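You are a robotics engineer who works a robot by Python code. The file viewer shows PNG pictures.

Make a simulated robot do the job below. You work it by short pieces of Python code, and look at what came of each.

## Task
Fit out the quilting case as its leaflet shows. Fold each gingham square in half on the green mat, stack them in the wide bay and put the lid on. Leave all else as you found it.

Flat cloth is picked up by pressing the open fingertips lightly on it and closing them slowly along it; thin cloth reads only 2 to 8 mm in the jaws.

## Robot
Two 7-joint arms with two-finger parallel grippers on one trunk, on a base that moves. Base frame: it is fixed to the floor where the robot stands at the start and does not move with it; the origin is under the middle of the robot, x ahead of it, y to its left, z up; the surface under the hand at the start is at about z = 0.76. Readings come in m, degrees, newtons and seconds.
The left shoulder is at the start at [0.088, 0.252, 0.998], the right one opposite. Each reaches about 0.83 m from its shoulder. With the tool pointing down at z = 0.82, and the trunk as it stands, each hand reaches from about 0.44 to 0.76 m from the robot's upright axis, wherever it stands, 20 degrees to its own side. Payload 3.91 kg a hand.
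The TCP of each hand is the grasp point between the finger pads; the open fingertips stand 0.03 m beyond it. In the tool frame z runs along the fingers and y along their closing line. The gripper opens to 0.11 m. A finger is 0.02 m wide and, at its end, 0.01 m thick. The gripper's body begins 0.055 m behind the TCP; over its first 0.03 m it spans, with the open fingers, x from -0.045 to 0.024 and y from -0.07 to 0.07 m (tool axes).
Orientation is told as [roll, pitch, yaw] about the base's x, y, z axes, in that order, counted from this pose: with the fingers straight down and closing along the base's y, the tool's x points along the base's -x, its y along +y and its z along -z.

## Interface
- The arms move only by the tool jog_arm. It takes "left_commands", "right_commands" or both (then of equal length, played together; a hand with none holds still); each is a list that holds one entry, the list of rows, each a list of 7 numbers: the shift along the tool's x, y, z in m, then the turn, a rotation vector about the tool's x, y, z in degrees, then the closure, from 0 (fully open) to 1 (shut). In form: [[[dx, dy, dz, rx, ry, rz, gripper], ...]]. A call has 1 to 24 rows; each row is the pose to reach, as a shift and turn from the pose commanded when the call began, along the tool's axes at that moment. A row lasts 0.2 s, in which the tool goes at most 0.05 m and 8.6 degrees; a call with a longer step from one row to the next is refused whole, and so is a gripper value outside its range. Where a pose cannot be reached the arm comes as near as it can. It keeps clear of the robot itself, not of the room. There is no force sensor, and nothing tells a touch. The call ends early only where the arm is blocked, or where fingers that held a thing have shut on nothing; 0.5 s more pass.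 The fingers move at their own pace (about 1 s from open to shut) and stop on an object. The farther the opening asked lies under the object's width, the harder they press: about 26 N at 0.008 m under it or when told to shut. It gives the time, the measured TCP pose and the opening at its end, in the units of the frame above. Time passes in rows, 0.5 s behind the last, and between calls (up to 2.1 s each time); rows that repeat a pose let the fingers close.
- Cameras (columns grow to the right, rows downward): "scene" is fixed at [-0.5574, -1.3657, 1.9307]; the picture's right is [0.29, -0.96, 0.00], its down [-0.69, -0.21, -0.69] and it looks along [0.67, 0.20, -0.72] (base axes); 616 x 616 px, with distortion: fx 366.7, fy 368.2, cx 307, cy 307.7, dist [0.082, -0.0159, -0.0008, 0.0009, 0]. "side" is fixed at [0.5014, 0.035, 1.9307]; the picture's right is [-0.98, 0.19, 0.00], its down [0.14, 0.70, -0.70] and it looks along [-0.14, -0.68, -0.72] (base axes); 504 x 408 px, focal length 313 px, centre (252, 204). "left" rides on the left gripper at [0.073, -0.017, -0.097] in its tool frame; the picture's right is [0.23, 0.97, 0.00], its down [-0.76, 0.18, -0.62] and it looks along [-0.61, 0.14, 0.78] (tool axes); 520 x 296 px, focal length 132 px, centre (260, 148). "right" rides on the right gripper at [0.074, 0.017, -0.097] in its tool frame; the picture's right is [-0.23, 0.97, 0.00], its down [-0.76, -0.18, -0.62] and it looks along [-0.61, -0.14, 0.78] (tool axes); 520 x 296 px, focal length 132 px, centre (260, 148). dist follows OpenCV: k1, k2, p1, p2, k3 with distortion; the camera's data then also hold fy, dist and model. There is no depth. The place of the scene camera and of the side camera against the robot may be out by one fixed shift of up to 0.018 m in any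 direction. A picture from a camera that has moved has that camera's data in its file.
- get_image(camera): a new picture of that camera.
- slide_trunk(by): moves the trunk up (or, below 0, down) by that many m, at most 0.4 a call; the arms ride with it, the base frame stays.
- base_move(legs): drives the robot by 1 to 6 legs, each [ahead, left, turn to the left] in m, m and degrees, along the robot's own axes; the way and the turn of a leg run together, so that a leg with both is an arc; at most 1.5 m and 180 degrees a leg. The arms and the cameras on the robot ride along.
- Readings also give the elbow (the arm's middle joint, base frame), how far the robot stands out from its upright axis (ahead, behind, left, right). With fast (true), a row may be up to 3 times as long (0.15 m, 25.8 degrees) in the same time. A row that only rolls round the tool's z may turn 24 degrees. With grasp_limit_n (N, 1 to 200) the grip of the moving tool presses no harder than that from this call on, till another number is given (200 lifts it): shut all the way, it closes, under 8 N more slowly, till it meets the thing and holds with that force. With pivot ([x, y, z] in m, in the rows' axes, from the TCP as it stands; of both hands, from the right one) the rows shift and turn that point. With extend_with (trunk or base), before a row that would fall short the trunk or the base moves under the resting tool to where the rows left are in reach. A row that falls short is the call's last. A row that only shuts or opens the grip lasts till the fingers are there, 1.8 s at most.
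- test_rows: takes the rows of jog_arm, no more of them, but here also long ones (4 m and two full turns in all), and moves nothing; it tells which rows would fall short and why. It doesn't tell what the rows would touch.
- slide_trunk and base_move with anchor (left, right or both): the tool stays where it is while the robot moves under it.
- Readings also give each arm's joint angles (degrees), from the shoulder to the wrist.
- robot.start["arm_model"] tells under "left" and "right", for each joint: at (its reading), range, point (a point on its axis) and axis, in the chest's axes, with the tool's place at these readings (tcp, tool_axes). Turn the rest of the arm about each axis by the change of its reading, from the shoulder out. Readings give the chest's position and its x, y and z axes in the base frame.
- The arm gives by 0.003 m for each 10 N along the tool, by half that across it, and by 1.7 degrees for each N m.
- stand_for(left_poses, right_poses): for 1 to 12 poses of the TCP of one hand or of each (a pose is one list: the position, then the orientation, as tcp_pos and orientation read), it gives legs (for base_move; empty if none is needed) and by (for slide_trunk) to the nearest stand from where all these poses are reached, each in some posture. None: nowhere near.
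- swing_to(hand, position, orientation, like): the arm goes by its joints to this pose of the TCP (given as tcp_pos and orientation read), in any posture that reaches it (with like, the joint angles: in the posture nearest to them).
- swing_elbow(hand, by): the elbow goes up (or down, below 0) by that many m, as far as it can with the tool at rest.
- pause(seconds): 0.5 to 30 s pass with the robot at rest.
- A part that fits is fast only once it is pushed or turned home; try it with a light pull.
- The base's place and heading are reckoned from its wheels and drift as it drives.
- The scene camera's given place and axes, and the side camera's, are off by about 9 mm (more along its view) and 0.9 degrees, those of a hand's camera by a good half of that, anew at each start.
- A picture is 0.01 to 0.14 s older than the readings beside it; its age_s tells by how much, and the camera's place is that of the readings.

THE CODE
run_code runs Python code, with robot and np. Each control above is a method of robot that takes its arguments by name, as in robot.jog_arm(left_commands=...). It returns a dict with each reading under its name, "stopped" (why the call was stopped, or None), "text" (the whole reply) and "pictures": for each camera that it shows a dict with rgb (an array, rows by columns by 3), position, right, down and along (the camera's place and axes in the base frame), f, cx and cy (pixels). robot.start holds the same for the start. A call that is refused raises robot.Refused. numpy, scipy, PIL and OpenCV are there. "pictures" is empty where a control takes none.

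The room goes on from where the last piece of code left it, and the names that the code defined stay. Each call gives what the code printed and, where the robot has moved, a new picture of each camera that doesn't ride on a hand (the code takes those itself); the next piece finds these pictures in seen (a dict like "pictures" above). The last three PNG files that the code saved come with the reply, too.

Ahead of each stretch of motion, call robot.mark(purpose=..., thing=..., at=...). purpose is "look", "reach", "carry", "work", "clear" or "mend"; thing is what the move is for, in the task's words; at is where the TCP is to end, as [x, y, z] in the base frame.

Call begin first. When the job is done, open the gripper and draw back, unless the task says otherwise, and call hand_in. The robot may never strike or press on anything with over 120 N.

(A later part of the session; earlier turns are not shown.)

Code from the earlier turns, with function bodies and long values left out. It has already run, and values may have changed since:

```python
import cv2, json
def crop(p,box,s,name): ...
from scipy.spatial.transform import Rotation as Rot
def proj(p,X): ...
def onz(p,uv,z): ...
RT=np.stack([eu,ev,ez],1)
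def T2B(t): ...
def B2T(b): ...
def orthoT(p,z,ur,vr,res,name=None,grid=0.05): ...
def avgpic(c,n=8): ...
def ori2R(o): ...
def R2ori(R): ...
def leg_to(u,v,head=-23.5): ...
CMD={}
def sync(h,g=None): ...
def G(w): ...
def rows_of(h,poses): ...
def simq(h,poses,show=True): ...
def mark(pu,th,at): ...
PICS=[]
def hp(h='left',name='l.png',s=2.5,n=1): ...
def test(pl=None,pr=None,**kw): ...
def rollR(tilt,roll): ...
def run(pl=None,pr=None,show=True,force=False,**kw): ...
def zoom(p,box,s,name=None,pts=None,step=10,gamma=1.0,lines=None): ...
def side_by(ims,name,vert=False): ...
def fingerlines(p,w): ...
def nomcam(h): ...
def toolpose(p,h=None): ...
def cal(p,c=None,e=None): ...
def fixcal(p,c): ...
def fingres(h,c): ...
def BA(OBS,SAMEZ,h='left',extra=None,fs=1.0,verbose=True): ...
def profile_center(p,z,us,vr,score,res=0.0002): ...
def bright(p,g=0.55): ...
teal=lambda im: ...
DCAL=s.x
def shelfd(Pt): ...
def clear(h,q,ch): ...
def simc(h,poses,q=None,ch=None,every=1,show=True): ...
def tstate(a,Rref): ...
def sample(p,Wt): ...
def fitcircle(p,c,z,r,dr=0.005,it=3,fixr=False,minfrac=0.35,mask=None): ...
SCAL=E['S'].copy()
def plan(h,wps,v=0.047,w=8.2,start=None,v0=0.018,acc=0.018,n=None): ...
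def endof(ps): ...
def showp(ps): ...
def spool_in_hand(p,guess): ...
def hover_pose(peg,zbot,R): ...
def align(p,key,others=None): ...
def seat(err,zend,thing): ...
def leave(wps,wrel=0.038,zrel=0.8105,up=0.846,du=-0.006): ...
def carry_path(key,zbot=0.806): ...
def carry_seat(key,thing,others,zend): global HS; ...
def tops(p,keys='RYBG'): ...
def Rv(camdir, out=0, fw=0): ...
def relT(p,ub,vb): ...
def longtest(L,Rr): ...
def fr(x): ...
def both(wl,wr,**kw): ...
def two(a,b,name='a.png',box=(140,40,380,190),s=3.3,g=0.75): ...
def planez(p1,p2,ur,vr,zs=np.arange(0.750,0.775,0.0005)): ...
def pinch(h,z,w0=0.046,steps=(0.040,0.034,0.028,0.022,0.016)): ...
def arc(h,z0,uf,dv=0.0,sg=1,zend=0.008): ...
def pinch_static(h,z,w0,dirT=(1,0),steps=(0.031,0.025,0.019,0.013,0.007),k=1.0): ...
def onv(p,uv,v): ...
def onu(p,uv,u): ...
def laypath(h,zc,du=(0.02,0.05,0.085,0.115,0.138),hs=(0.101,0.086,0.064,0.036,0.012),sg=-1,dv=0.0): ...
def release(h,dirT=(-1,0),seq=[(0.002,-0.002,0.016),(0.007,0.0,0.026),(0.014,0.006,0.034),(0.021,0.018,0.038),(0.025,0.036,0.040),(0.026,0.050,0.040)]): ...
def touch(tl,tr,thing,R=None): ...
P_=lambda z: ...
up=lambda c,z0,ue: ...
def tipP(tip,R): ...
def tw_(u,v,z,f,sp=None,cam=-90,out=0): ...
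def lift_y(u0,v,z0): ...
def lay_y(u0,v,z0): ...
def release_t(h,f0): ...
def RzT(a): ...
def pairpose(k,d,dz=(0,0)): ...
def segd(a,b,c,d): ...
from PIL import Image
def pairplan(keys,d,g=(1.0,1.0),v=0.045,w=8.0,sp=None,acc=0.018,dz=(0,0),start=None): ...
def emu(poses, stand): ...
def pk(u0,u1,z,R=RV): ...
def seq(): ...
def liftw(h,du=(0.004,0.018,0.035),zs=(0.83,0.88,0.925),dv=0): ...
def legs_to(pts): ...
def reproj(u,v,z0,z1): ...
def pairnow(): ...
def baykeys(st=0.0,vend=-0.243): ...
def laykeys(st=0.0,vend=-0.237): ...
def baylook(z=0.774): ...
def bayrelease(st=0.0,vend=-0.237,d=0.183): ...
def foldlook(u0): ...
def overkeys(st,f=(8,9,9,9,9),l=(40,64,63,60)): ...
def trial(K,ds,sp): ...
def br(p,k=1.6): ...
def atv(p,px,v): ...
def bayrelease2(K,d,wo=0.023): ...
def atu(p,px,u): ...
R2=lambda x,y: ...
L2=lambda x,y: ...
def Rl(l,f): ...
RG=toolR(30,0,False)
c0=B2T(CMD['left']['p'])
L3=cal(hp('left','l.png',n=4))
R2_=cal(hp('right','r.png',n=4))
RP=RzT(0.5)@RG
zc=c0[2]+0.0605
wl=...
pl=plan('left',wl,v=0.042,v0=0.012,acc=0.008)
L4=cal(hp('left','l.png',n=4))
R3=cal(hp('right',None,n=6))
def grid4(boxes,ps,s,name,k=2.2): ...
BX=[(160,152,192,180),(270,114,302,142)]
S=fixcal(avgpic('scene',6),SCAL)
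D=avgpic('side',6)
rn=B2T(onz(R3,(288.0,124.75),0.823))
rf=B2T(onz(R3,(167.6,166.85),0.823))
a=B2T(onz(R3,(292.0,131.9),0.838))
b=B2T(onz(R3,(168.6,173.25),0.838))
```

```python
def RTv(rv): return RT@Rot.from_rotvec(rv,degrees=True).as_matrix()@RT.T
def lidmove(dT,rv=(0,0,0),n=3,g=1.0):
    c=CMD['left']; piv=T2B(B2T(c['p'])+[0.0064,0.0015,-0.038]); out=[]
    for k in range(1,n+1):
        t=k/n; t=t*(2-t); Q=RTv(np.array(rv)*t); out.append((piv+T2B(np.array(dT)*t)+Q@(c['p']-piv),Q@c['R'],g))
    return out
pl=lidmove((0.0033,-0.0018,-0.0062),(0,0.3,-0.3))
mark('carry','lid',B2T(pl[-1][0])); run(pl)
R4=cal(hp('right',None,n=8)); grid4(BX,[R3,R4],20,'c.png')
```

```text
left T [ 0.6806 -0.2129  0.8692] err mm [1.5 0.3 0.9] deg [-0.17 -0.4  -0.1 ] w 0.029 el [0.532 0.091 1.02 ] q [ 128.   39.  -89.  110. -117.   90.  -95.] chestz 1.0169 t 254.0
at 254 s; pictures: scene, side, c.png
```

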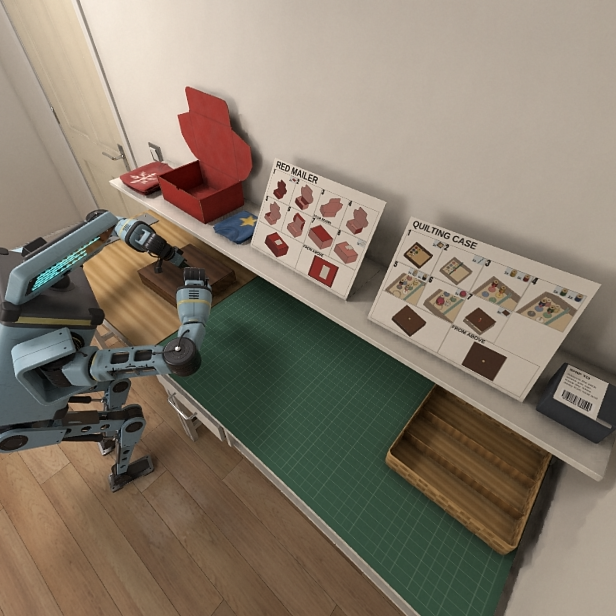

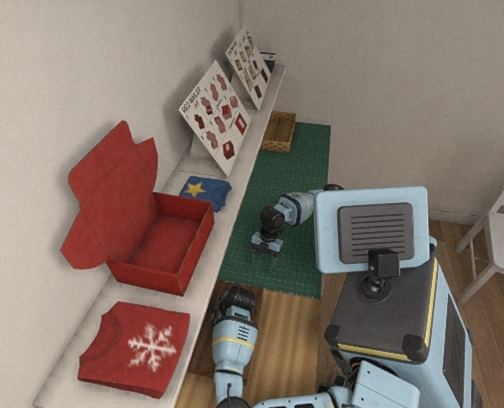

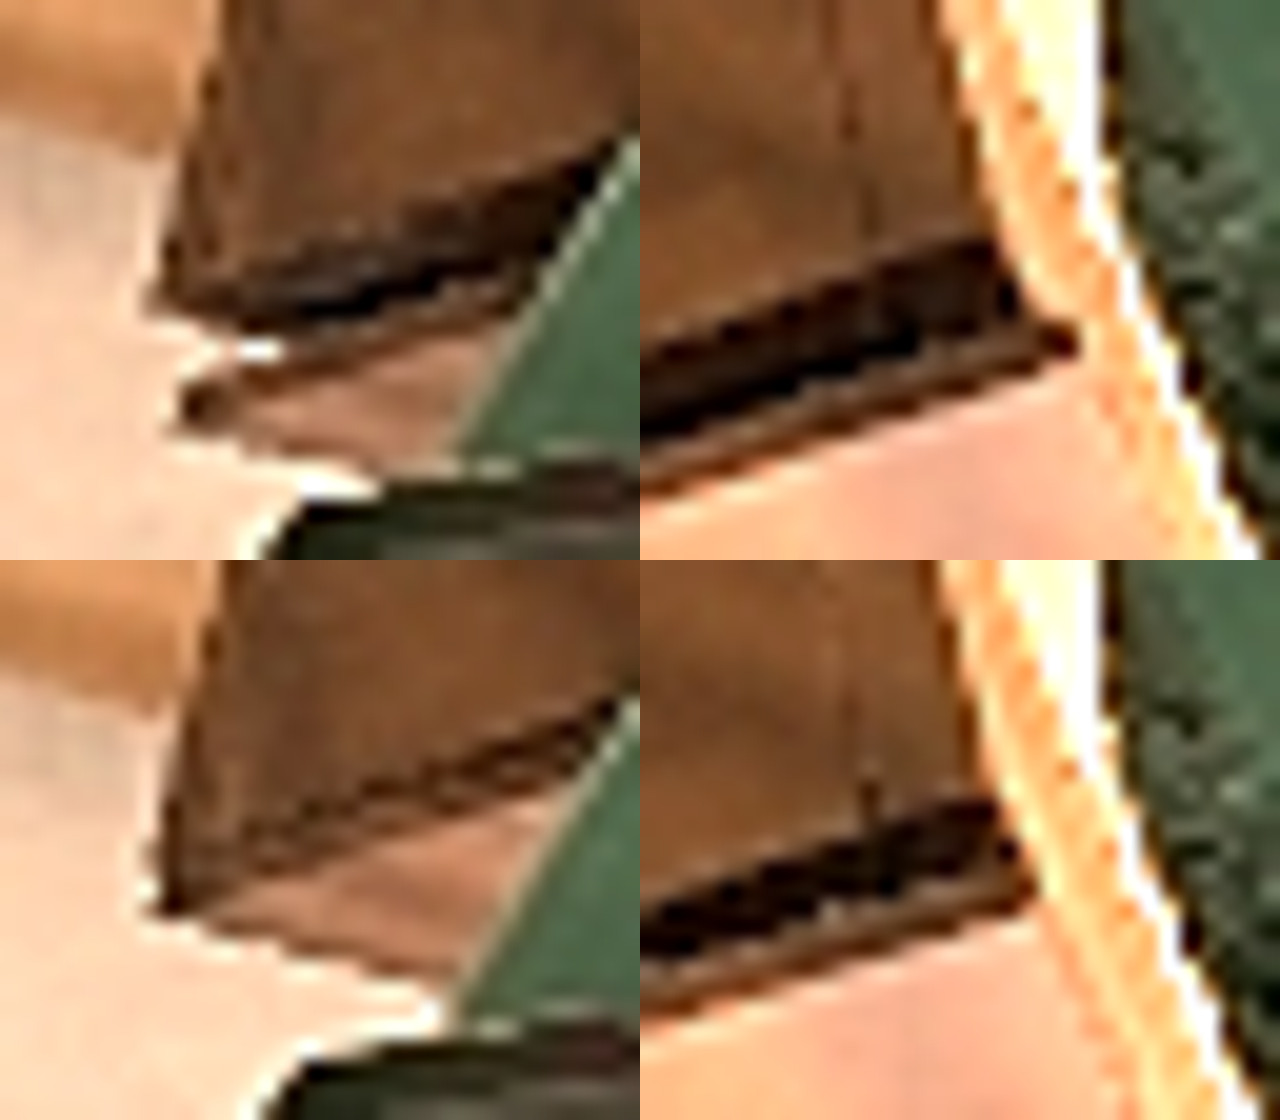

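```python
L5=cal(hp('left',None,n=8))
for nm,px,r_ in [('near',(289.9,131.25),rn),('far',(167.6,169.75),rf)]:
    print(nm,[(z,(B2T(onz(R4,px,z))-r_).round(4)) for z in (0.827,0.829,0.831,0.833,0.835,0.837)])
BL=[(150,130,182,158),(305,155,337,183),(0,0,32,28),(488,92,520,120)]
grid4(BL,[L3,L4,L5],10,'c.png',k=1.8)
S=fixcal(avgpic('scene',6),SCAL); crop(br(S,1.8),(130,235,245,320),11,'s.png')
```

```text
near [(0.827, array([0.0007, 0.0146, 0.004 ])), (0.829, array([0.0004, 0.0115, 0.006 ])), (0.831, array([0.0001, 0.0084, 0.008 ])), (0.833, array([-0.0002,  0.0053,  0.01  ])), (0.835, array([-0.0005,  0.0023,  0.012 ])), (0.837, array([-0.0008, -0.0008,  0.014 ]))]
far [(0.827, array([0.008 , 0.0064, 0.004 ])), (0.829, array([0.0028, 0.0034, 0.006 ])), (0.831, array([-0.0023,  0.0003,  0.008 ])), (0.833, array([-0.0075, -0.0027,  0.01  ])), (0.835, array([-0.0126, -0.0057,  0.012 ])), (0.837, array([-0.0178, -0.0087,  0.014 ]))]
at 254 s; pictures: c.png, s.png
```

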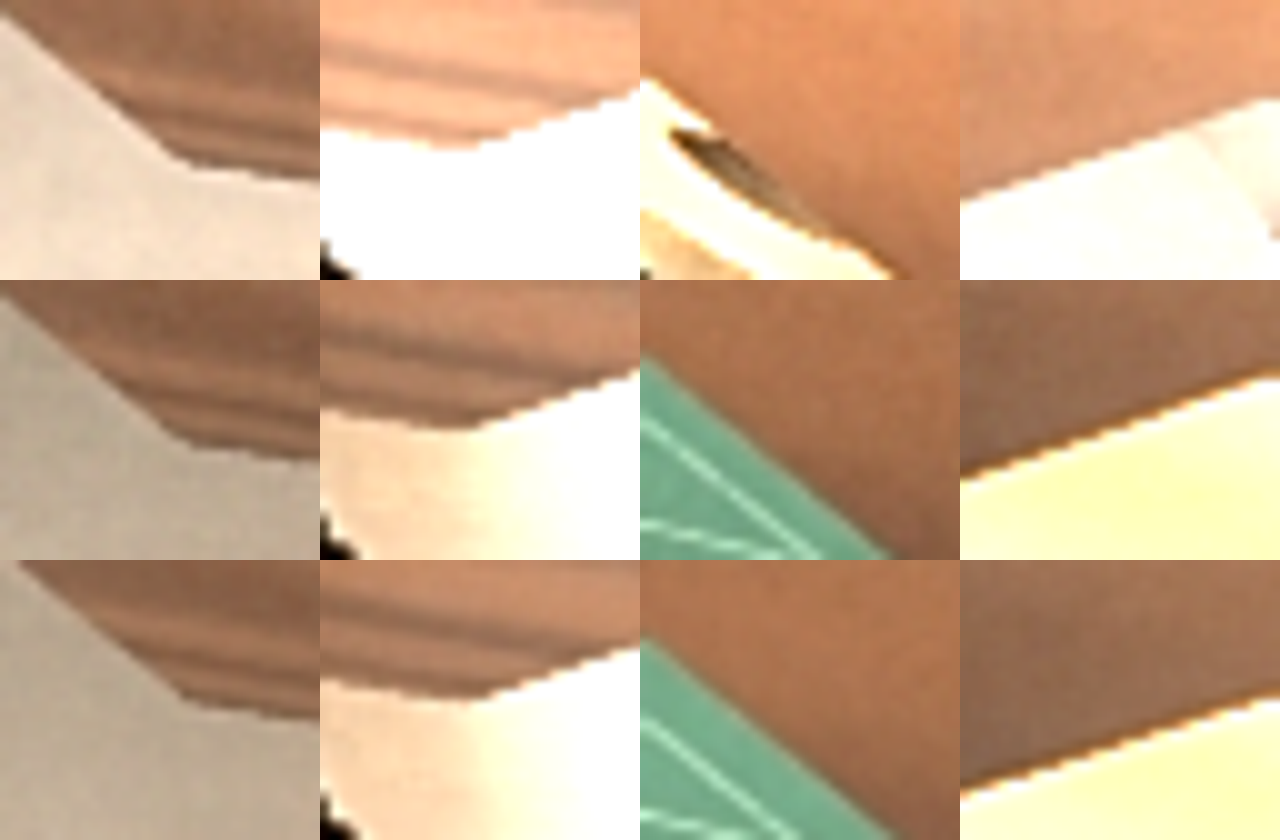

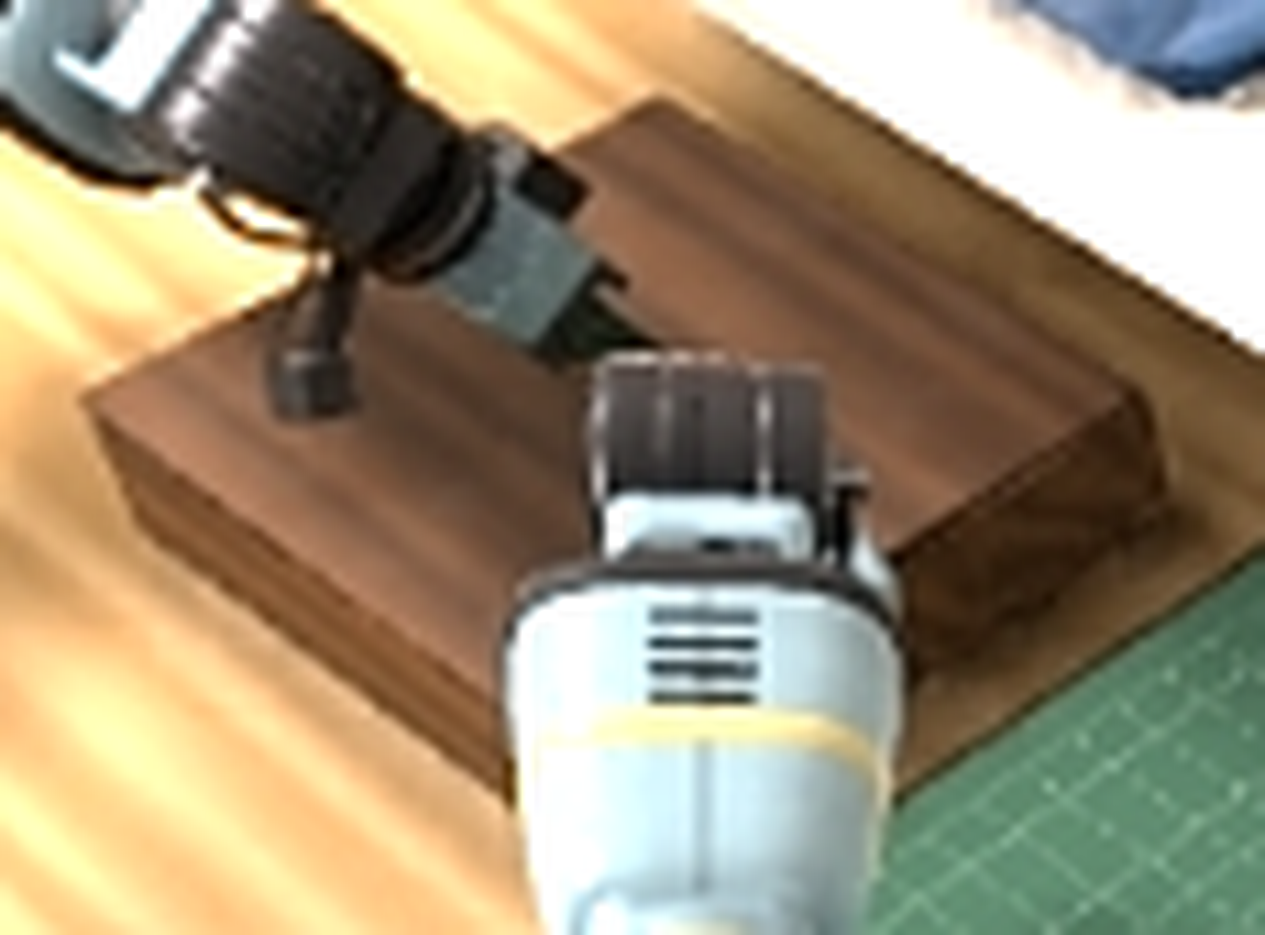

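```python
ims=[orthoT(br(p,1.3),z,(0.51,0.57),(-0.385,-0.14),0.0002,None,0.01) for p,z in [(R2_,0.823),(R3,0.836),(R4,0.832)]]
I=Image.new('RGB',(ims[0].width,ims[0].height*3)); [I.paste(m,(0,i*ims[0].height)) for i,m in enumerate(ims)]; I.save('r.png')
D=fixcal(avgpic('side',8),DCAL)
Dprev=fixcal(seen['side'],DCAL)
ims=[orthoT(br(D,1.3),0.831,(0.50,0.58),(-0.40,-0.02),0.0003,None,0.02),orthoT(br(S,1.6),0.831,(0.50,0.86),(-0.41,-0.02),0.0005,None,0.02)]
ims[0].save('d.png'); ims[1].save('s.png')
```

```text
at 254 s; pictures: r.png, d.png, s.png
```

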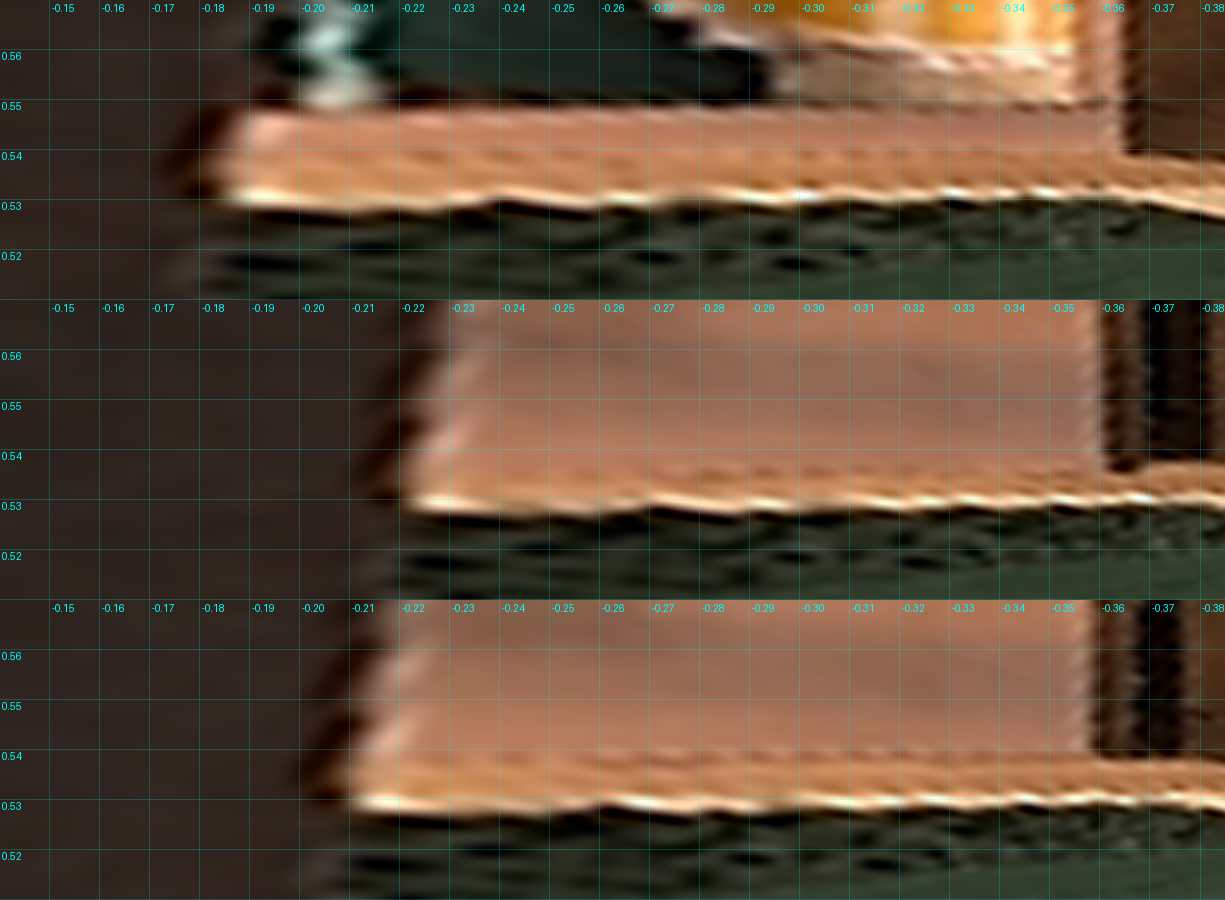

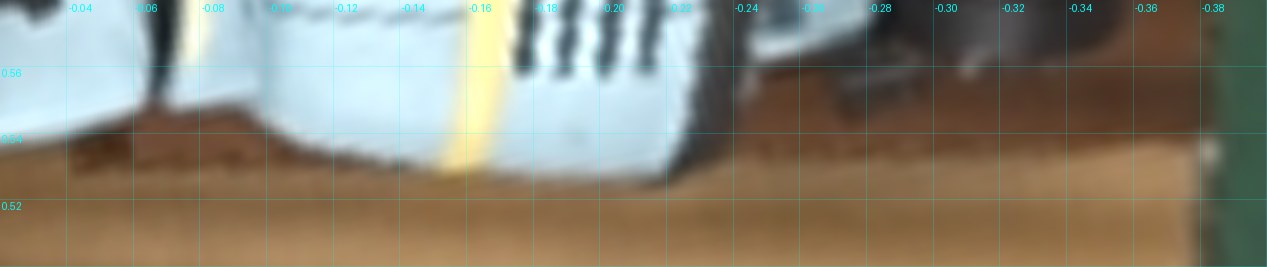

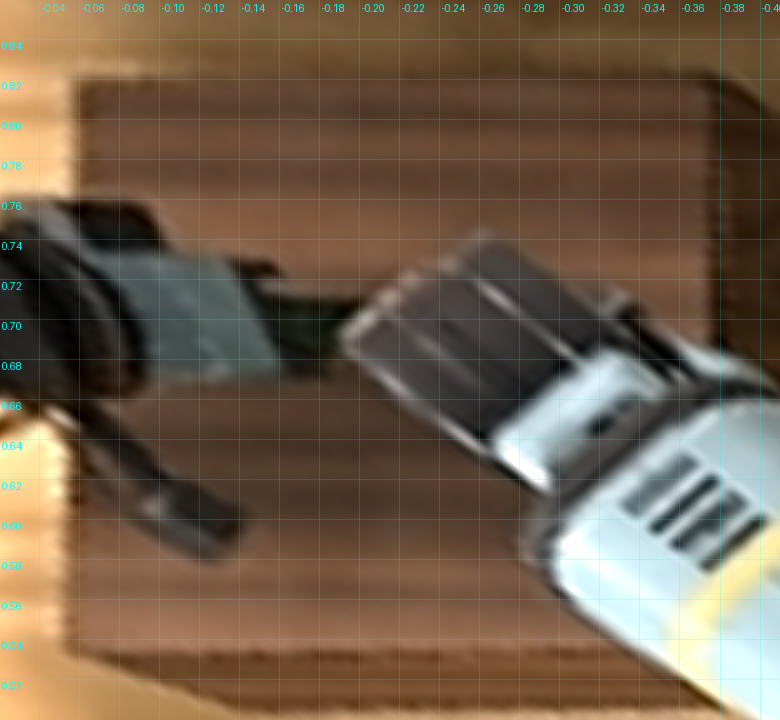

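```python
cand=[(i,p) for i,p in enumerate(PICS) if p['h']=='right' and i>=100 and -0.28<B2T(p['tp'])[1]<-0.2]
print([(i,B2T(p['tp']).round(3)) for i,p in cand])
def pinkmask(p):
    hsv=cv2.cvtColor(p['rgb'],cv2.COLOR_RGB2HSV); m=((hsv[...,0]>160)&(hsv[...,0]<179)&(hsv[...,1]>90)&(hsv[...,2]>35)).astype(np.uint8)
    m[:,:320]=0; n,lab,st_,_=cv2.connectedComponentsWithStats(m); k=1+np.argmax(st_[1:,4]); return cv2.morphologyEx((lab==k).astype(np.uint8),cv2.MORPH_CLOSE,np.ones((5,5),np.uint8))
sel=[cand[0],cand[3],cand[-1]]
Ps=[cal(p) for i,p in sel]; Ms=[pinkmask(p) for p in Ps]
I=Image.new('RGB',(1440,480))
for j,(p,m) in enumerate(zip(Ps,Ms)):
    ys,xs=np.nonzero(m); cx,cy=int(xs.mean()),int(ys.mean()); im=br(p,1.5)['rgb'].copy()
    I.paste(Image.fromarray(im).crop((cx-60,cy-60,cx+60,cy+60)).resize((480,480),Image.BICUBIC),(480*j,0))
I.save('c.png')
g=np.stack(np.meshgrid(np.arange(0.55,0.64,0.001),np.arange(-0.18,-0.07,0.001),np.arange(0.78,0.84,0.001),indexing='ij'),-1).reshape(-1,3); ok=np.ones(len(g),bool)
for p,m in zip(Ps,Ms):
    uv=proj(p,T2B(g)).astype(int); ins=(uv[:,0]>=0)&(uv[:,0]<520)&(uv[:,1]>=0)&(uv[:,1]<296); ok&=ins; ok[ins]&=m[uv[ins,1],uv[ins,0]]>0
print(g[ok].min(0),g[ok].max(0),g[ok].mean(0))
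```

```text
[(101, array([ 0.591, -0.242,  0.813])), (103, array([ 0.591, -0.242,  0.813])), (107, array([ 0.591, -0.238,  0.813])), (109, array([ 0.589, -0.265,  0.878])), (121, array([ 0.585, -0.237,  0.826])), (123, array([ 0.585, -0.237,  0.826])), (127, array([ 0.585, -0.238,  0.825])), (129, array([ 0.583, -0.26 ,  0.881])), (143, array([ 0.585, -0.25 ,  0.835])), (145, array([ 0.584, -0.234,  0.892])), (147, array([ 0.584, -0.234,  0.892]))]
[ 0.56  -0.165  0.78 ] [ 0.633 -0.092  0.839] [ 0.5955 -0.1303  0.8024]
at 254 s; pictures: c.png
```

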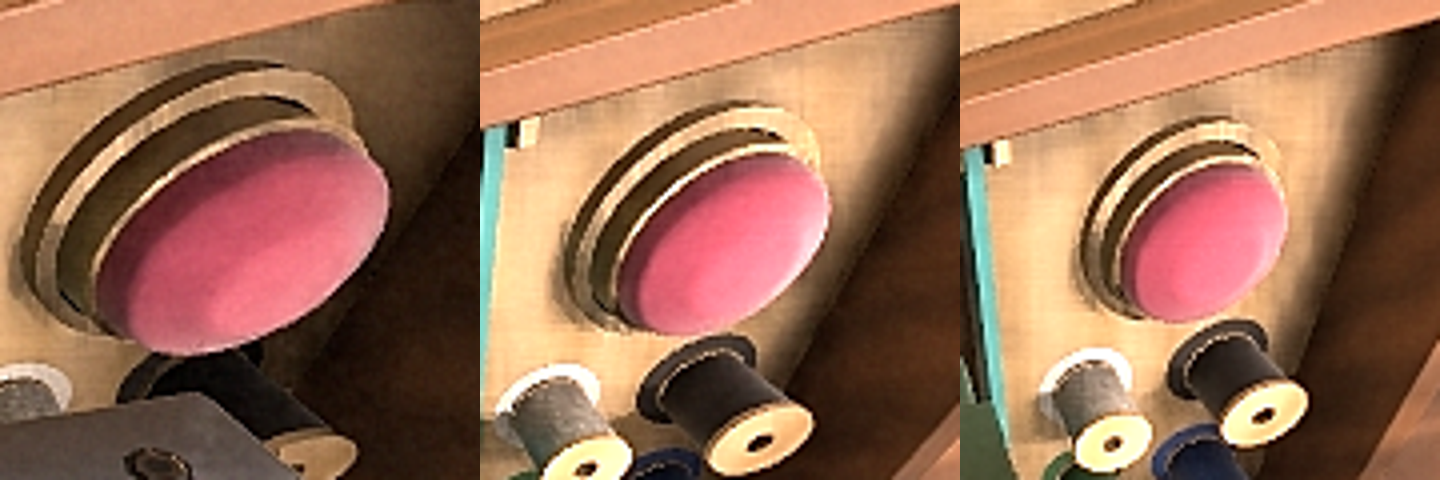

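```python
ax=(np.abs(g[:,0]-0.595)<0.0006)&(np.abs(g[:,1]+0.125)<0.0006)&ok; print('pincushion apex bound',g[ax][:,2].max() if ax.any() else None)
pl=lidmove((0.0016,-0.0015,-0.002),n=3)
mark('work','lid',B2T(pl[-1][0])); run(pl)
R5=cal(hp('right',None,n=8)); grid4(BX,[R4,R5],20,'c.png')
```

```text
pincushion apex bound 0.8170000000000001
left T [ 0.6819 -0.2147  0.8661] err mm [ 1.2 -0.  -0.2] deg [-0.09 -0.3  -0.15] w 0.029 el [0.533 0.089 1.019] q [ 128.   39.  -89.  109. -117.   89.  -95.] chestz 1.0168 t 255.0
at 255 s; pictures: scene, side, c.png
```

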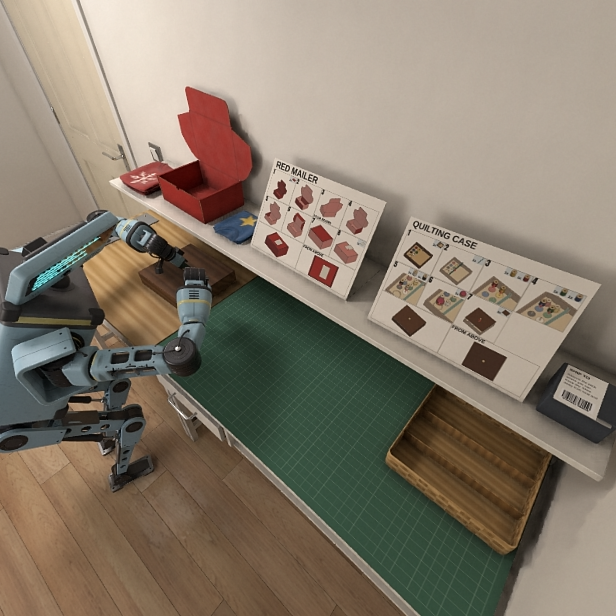

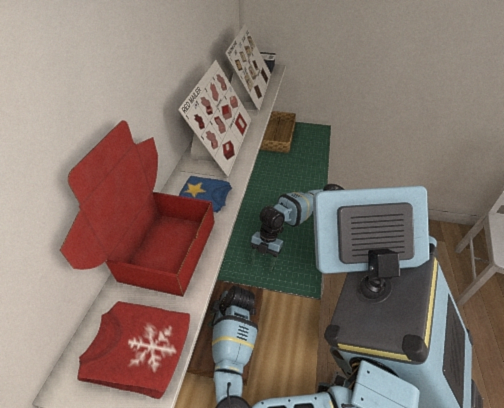

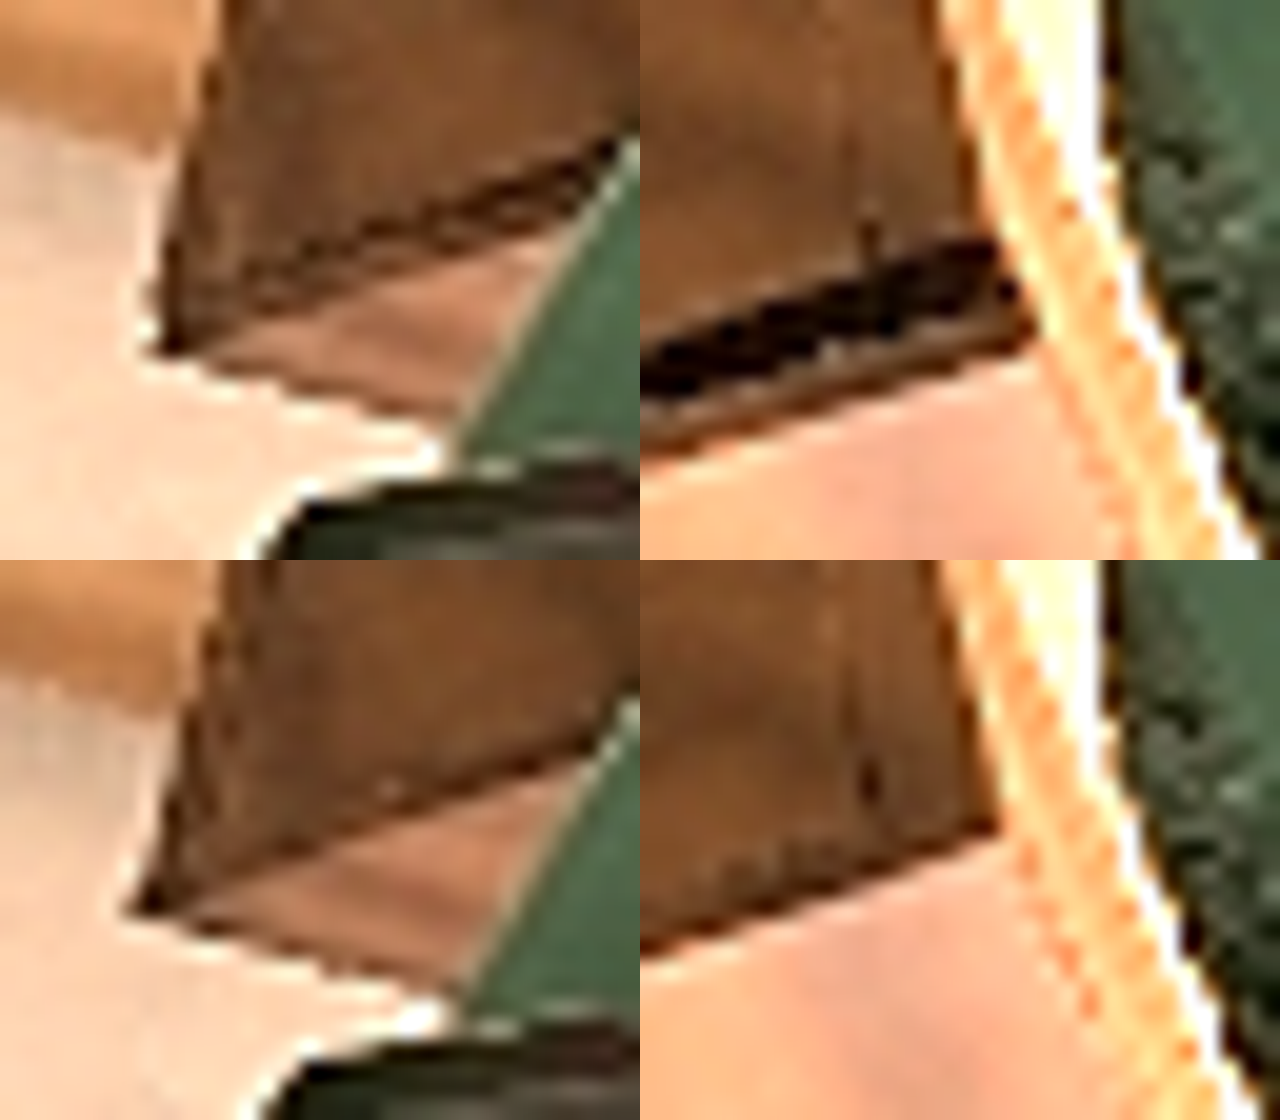

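```python
zs=B2T(CMD['left']['p']).copy()
pl=lidmove((-0.0004,0,-0.011),n=4)
mark('work','lid',B2T(pl[-1][0])); run(pl)
R6=cal(hp('right',None,n=8)); grid4(BX,[R5,R6],20,'c.png'); L6=cal(hp('left','l.png',n=3))
```

```text
left T [ 0.6817 -0.2147  0.8656] err mm [ 1.4  0.  10.3] deg [-0.34 -1.1  -0.1 ] w 0.0293 el [0.532 0.09  1.017] q [ 128.   39.  -89.  110. -118.   89.  -94.] chestz 1.017 t 256.0
at 256 s; pictures: scene, side, c.png, l.png
```

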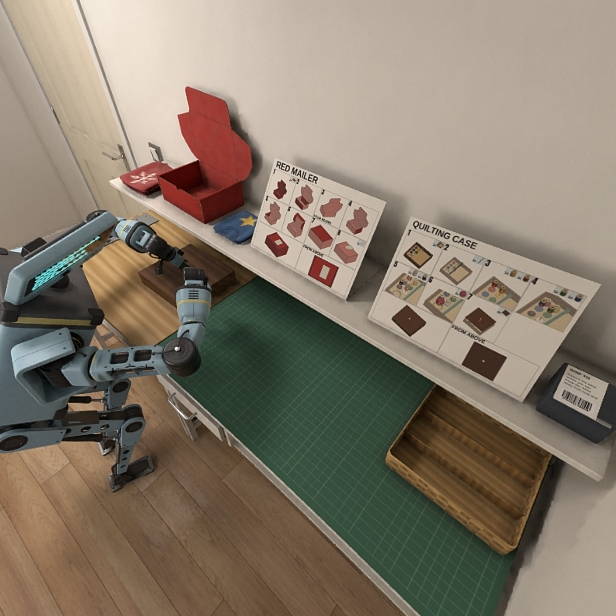

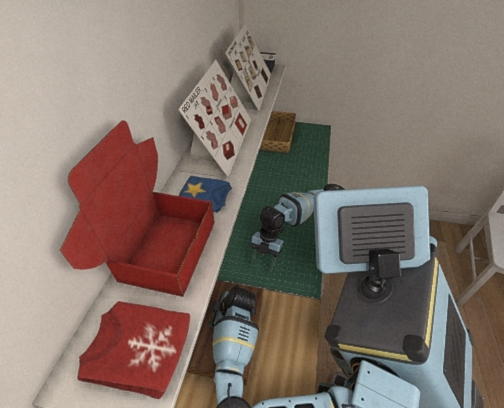

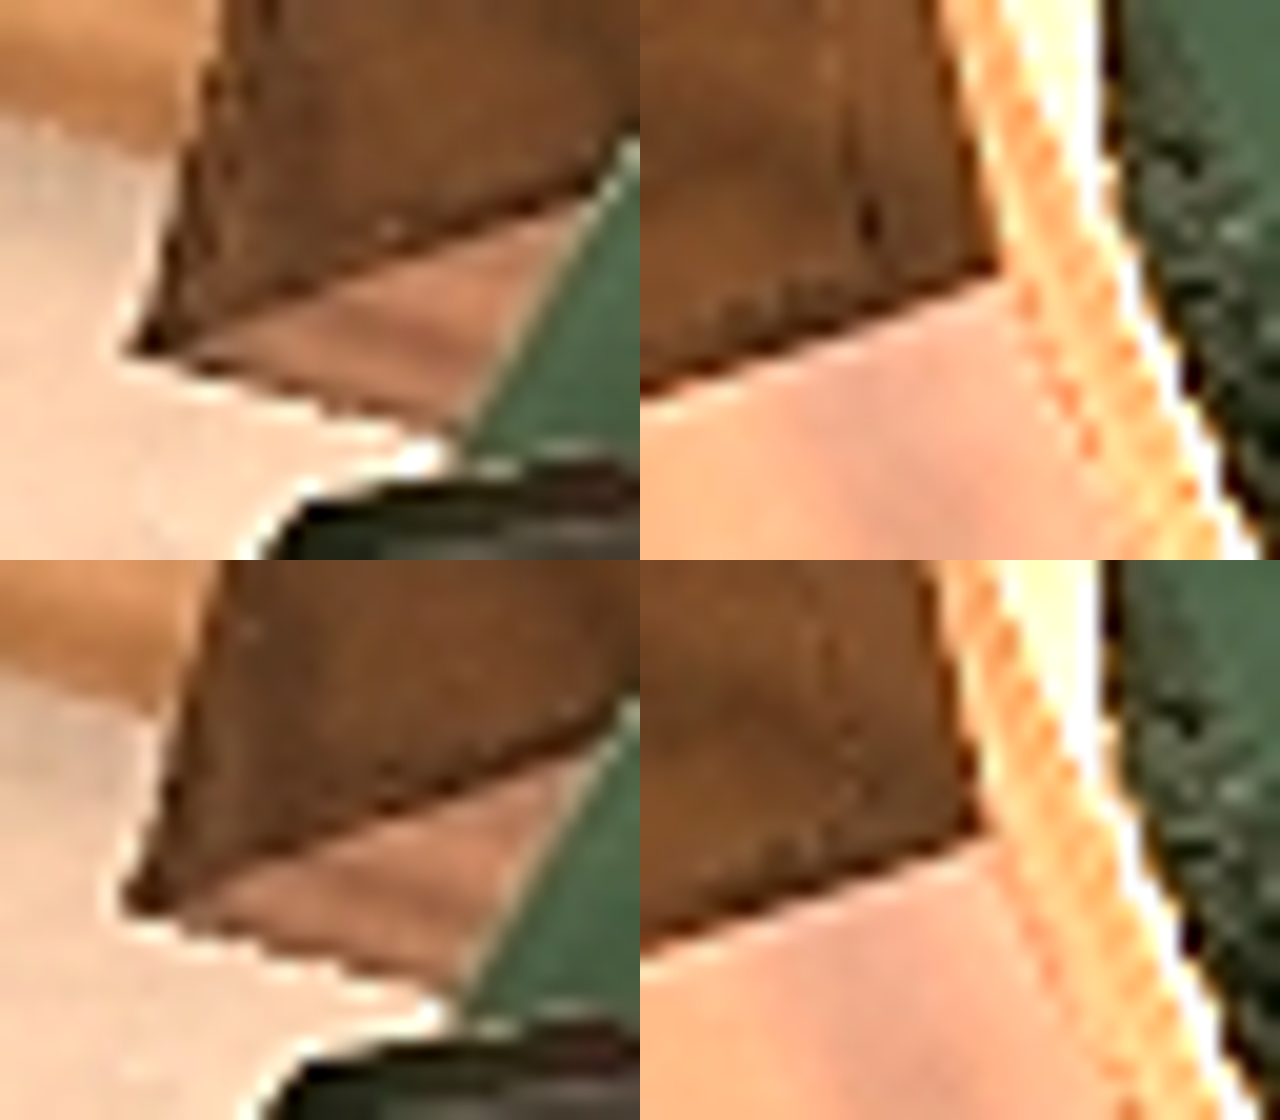

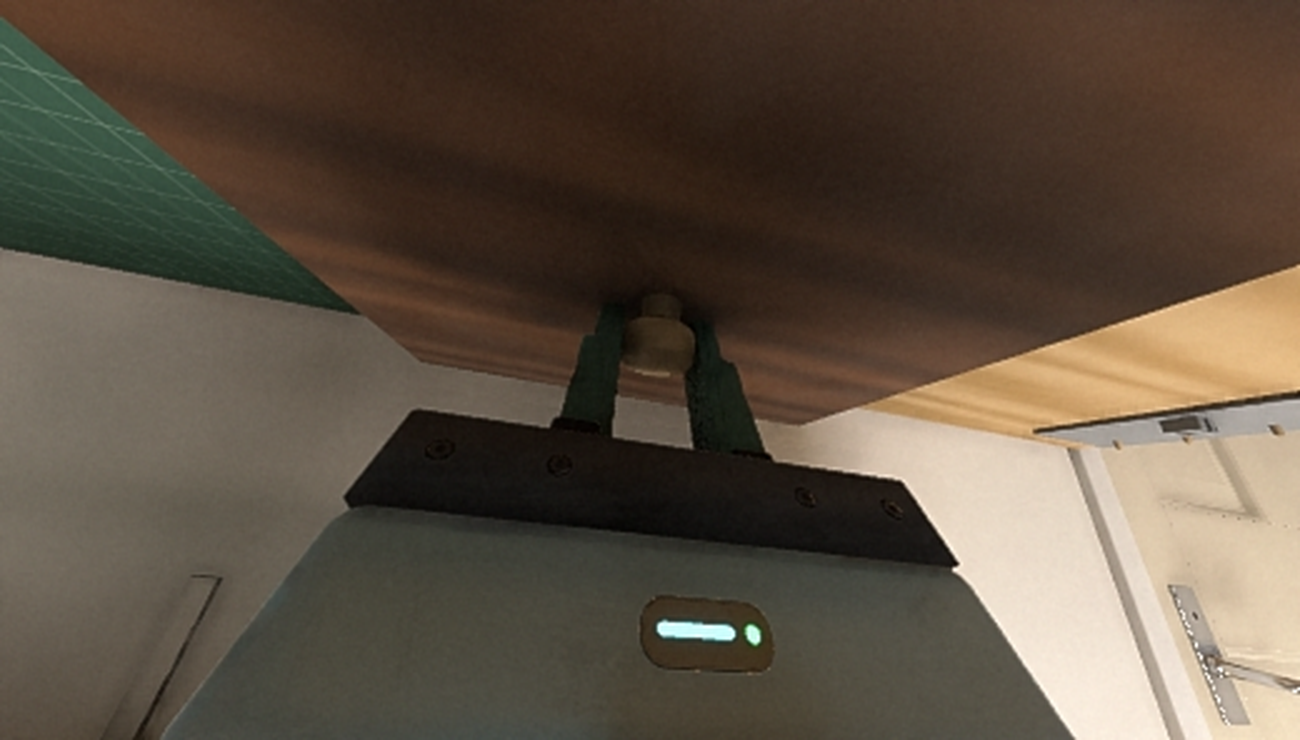

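```python
pl=lidmove((0,0,0.0135),n=4)
mark('work','lid',B2T(pl[-1][0])); run(pl)
R7=cal(hp('right',None,n=8)); grid4(BX,[R6,R7],20,'c.png'); crop(br(R7,1.6),(150,80,330,185),7.5,'r.png')
```

```text
left T [ 0.6817 -0.2148  0.8676] err mm [ 1.4 -0.1 -1.2] deg [-0.  -0.4 -0.1] w 0.029 el [0.533 0.089 1.019] q [ 128.   39.  -89.  109. -117.   90.  -95.] chestz 1.0168 t 257.1
at 257 s; pictures: scene, side, c.png, r.png
```

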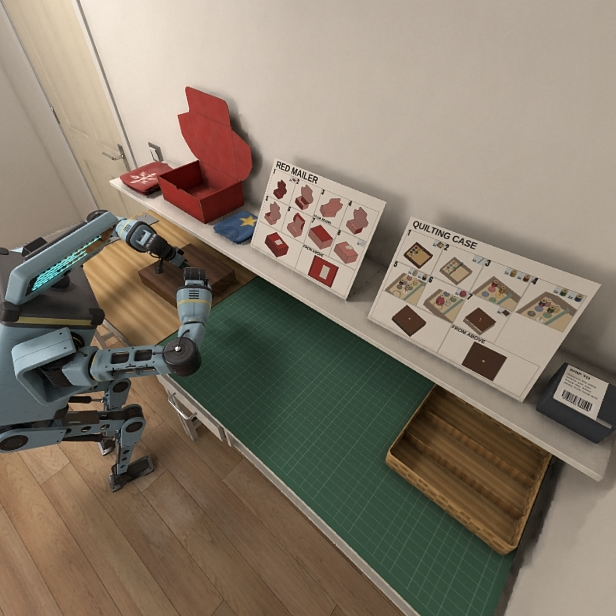

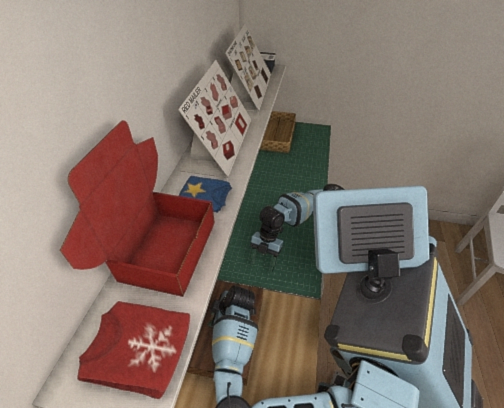

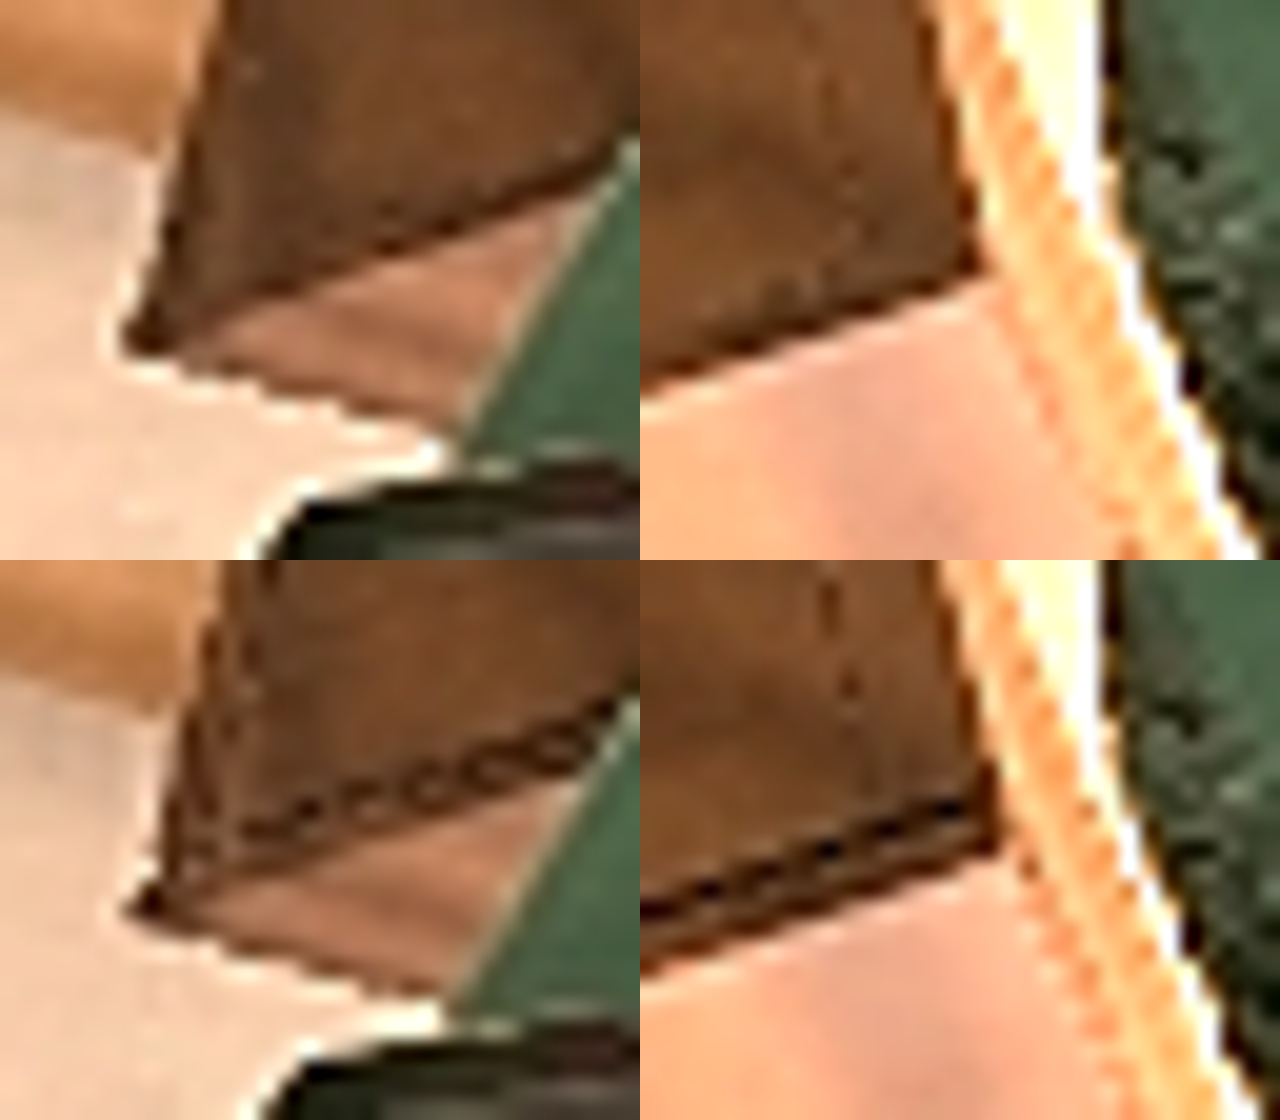

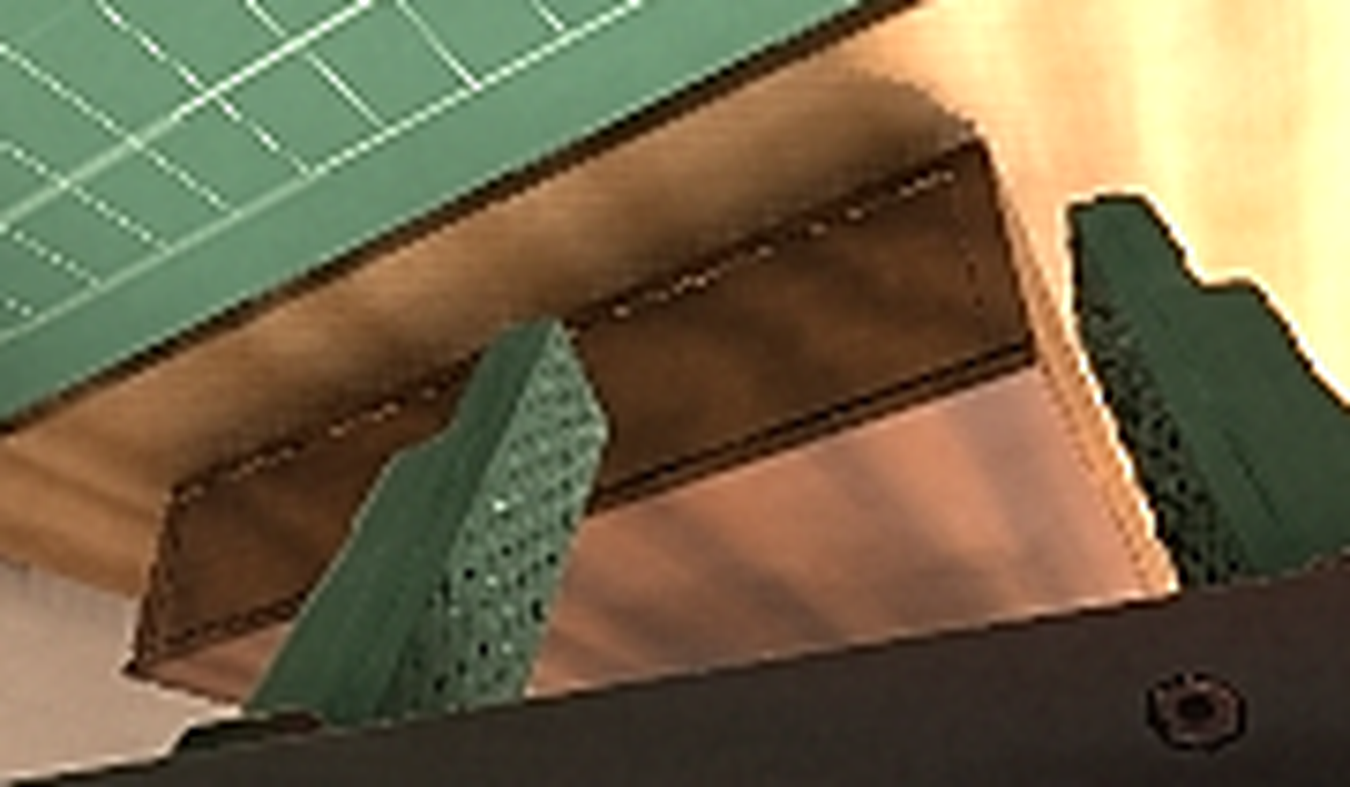

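```python
c=CMD['left']; P0=B2T(c['p']); R_=c['R']
pl=[(T2B(P0+dd_),R_,1.0) for dd_ in [(-0.0008,0.0003,-0.002),(0.0002,0.0003,-0.007),(0.0013,0.0003,-0.012),(0.002,0.0003,-0.0155)]]
mark('work','lid',B2T(pl[-1][0])); run(pl)
R8=cal(hp('right',None,n=6)); L8=cal(hp('left',None,n=3))
pl=[(T2B(P0+dd_),R_,1.0) for dd_ in [(0.0006,0.0003,-0.009),(-0.0008,0.0003,-0.0035)]]
run(pl)
R9=cal(hp('right',None,n=8)); grid4(BX,[R8,R9],20,'c.png')
```

```text
left T [ 0.6815 -0.2142  0.8654] err mm [-0.8  0.2 12.1] deg [-0.26 -1.1  -0.15] w 0.029 el [0.532 0.09  1.016] q [ 128.   39.  -89.  110. -118.   89.  -95.] chestz 1.0173 t 258.1
left T [ 0.6809 -0.2145  0.8655] err mm [ 1.4 -0.1  0.2] deg [-0.17 -0.5  -0.1 ] w 0.029 el [0.533 0.09  1.017] q [ 128.   39.  -89.  110. -118.   90.  -95.] chestz 1.0169 t 259.0
at 259 s; pictures: scene, side, c.png
```

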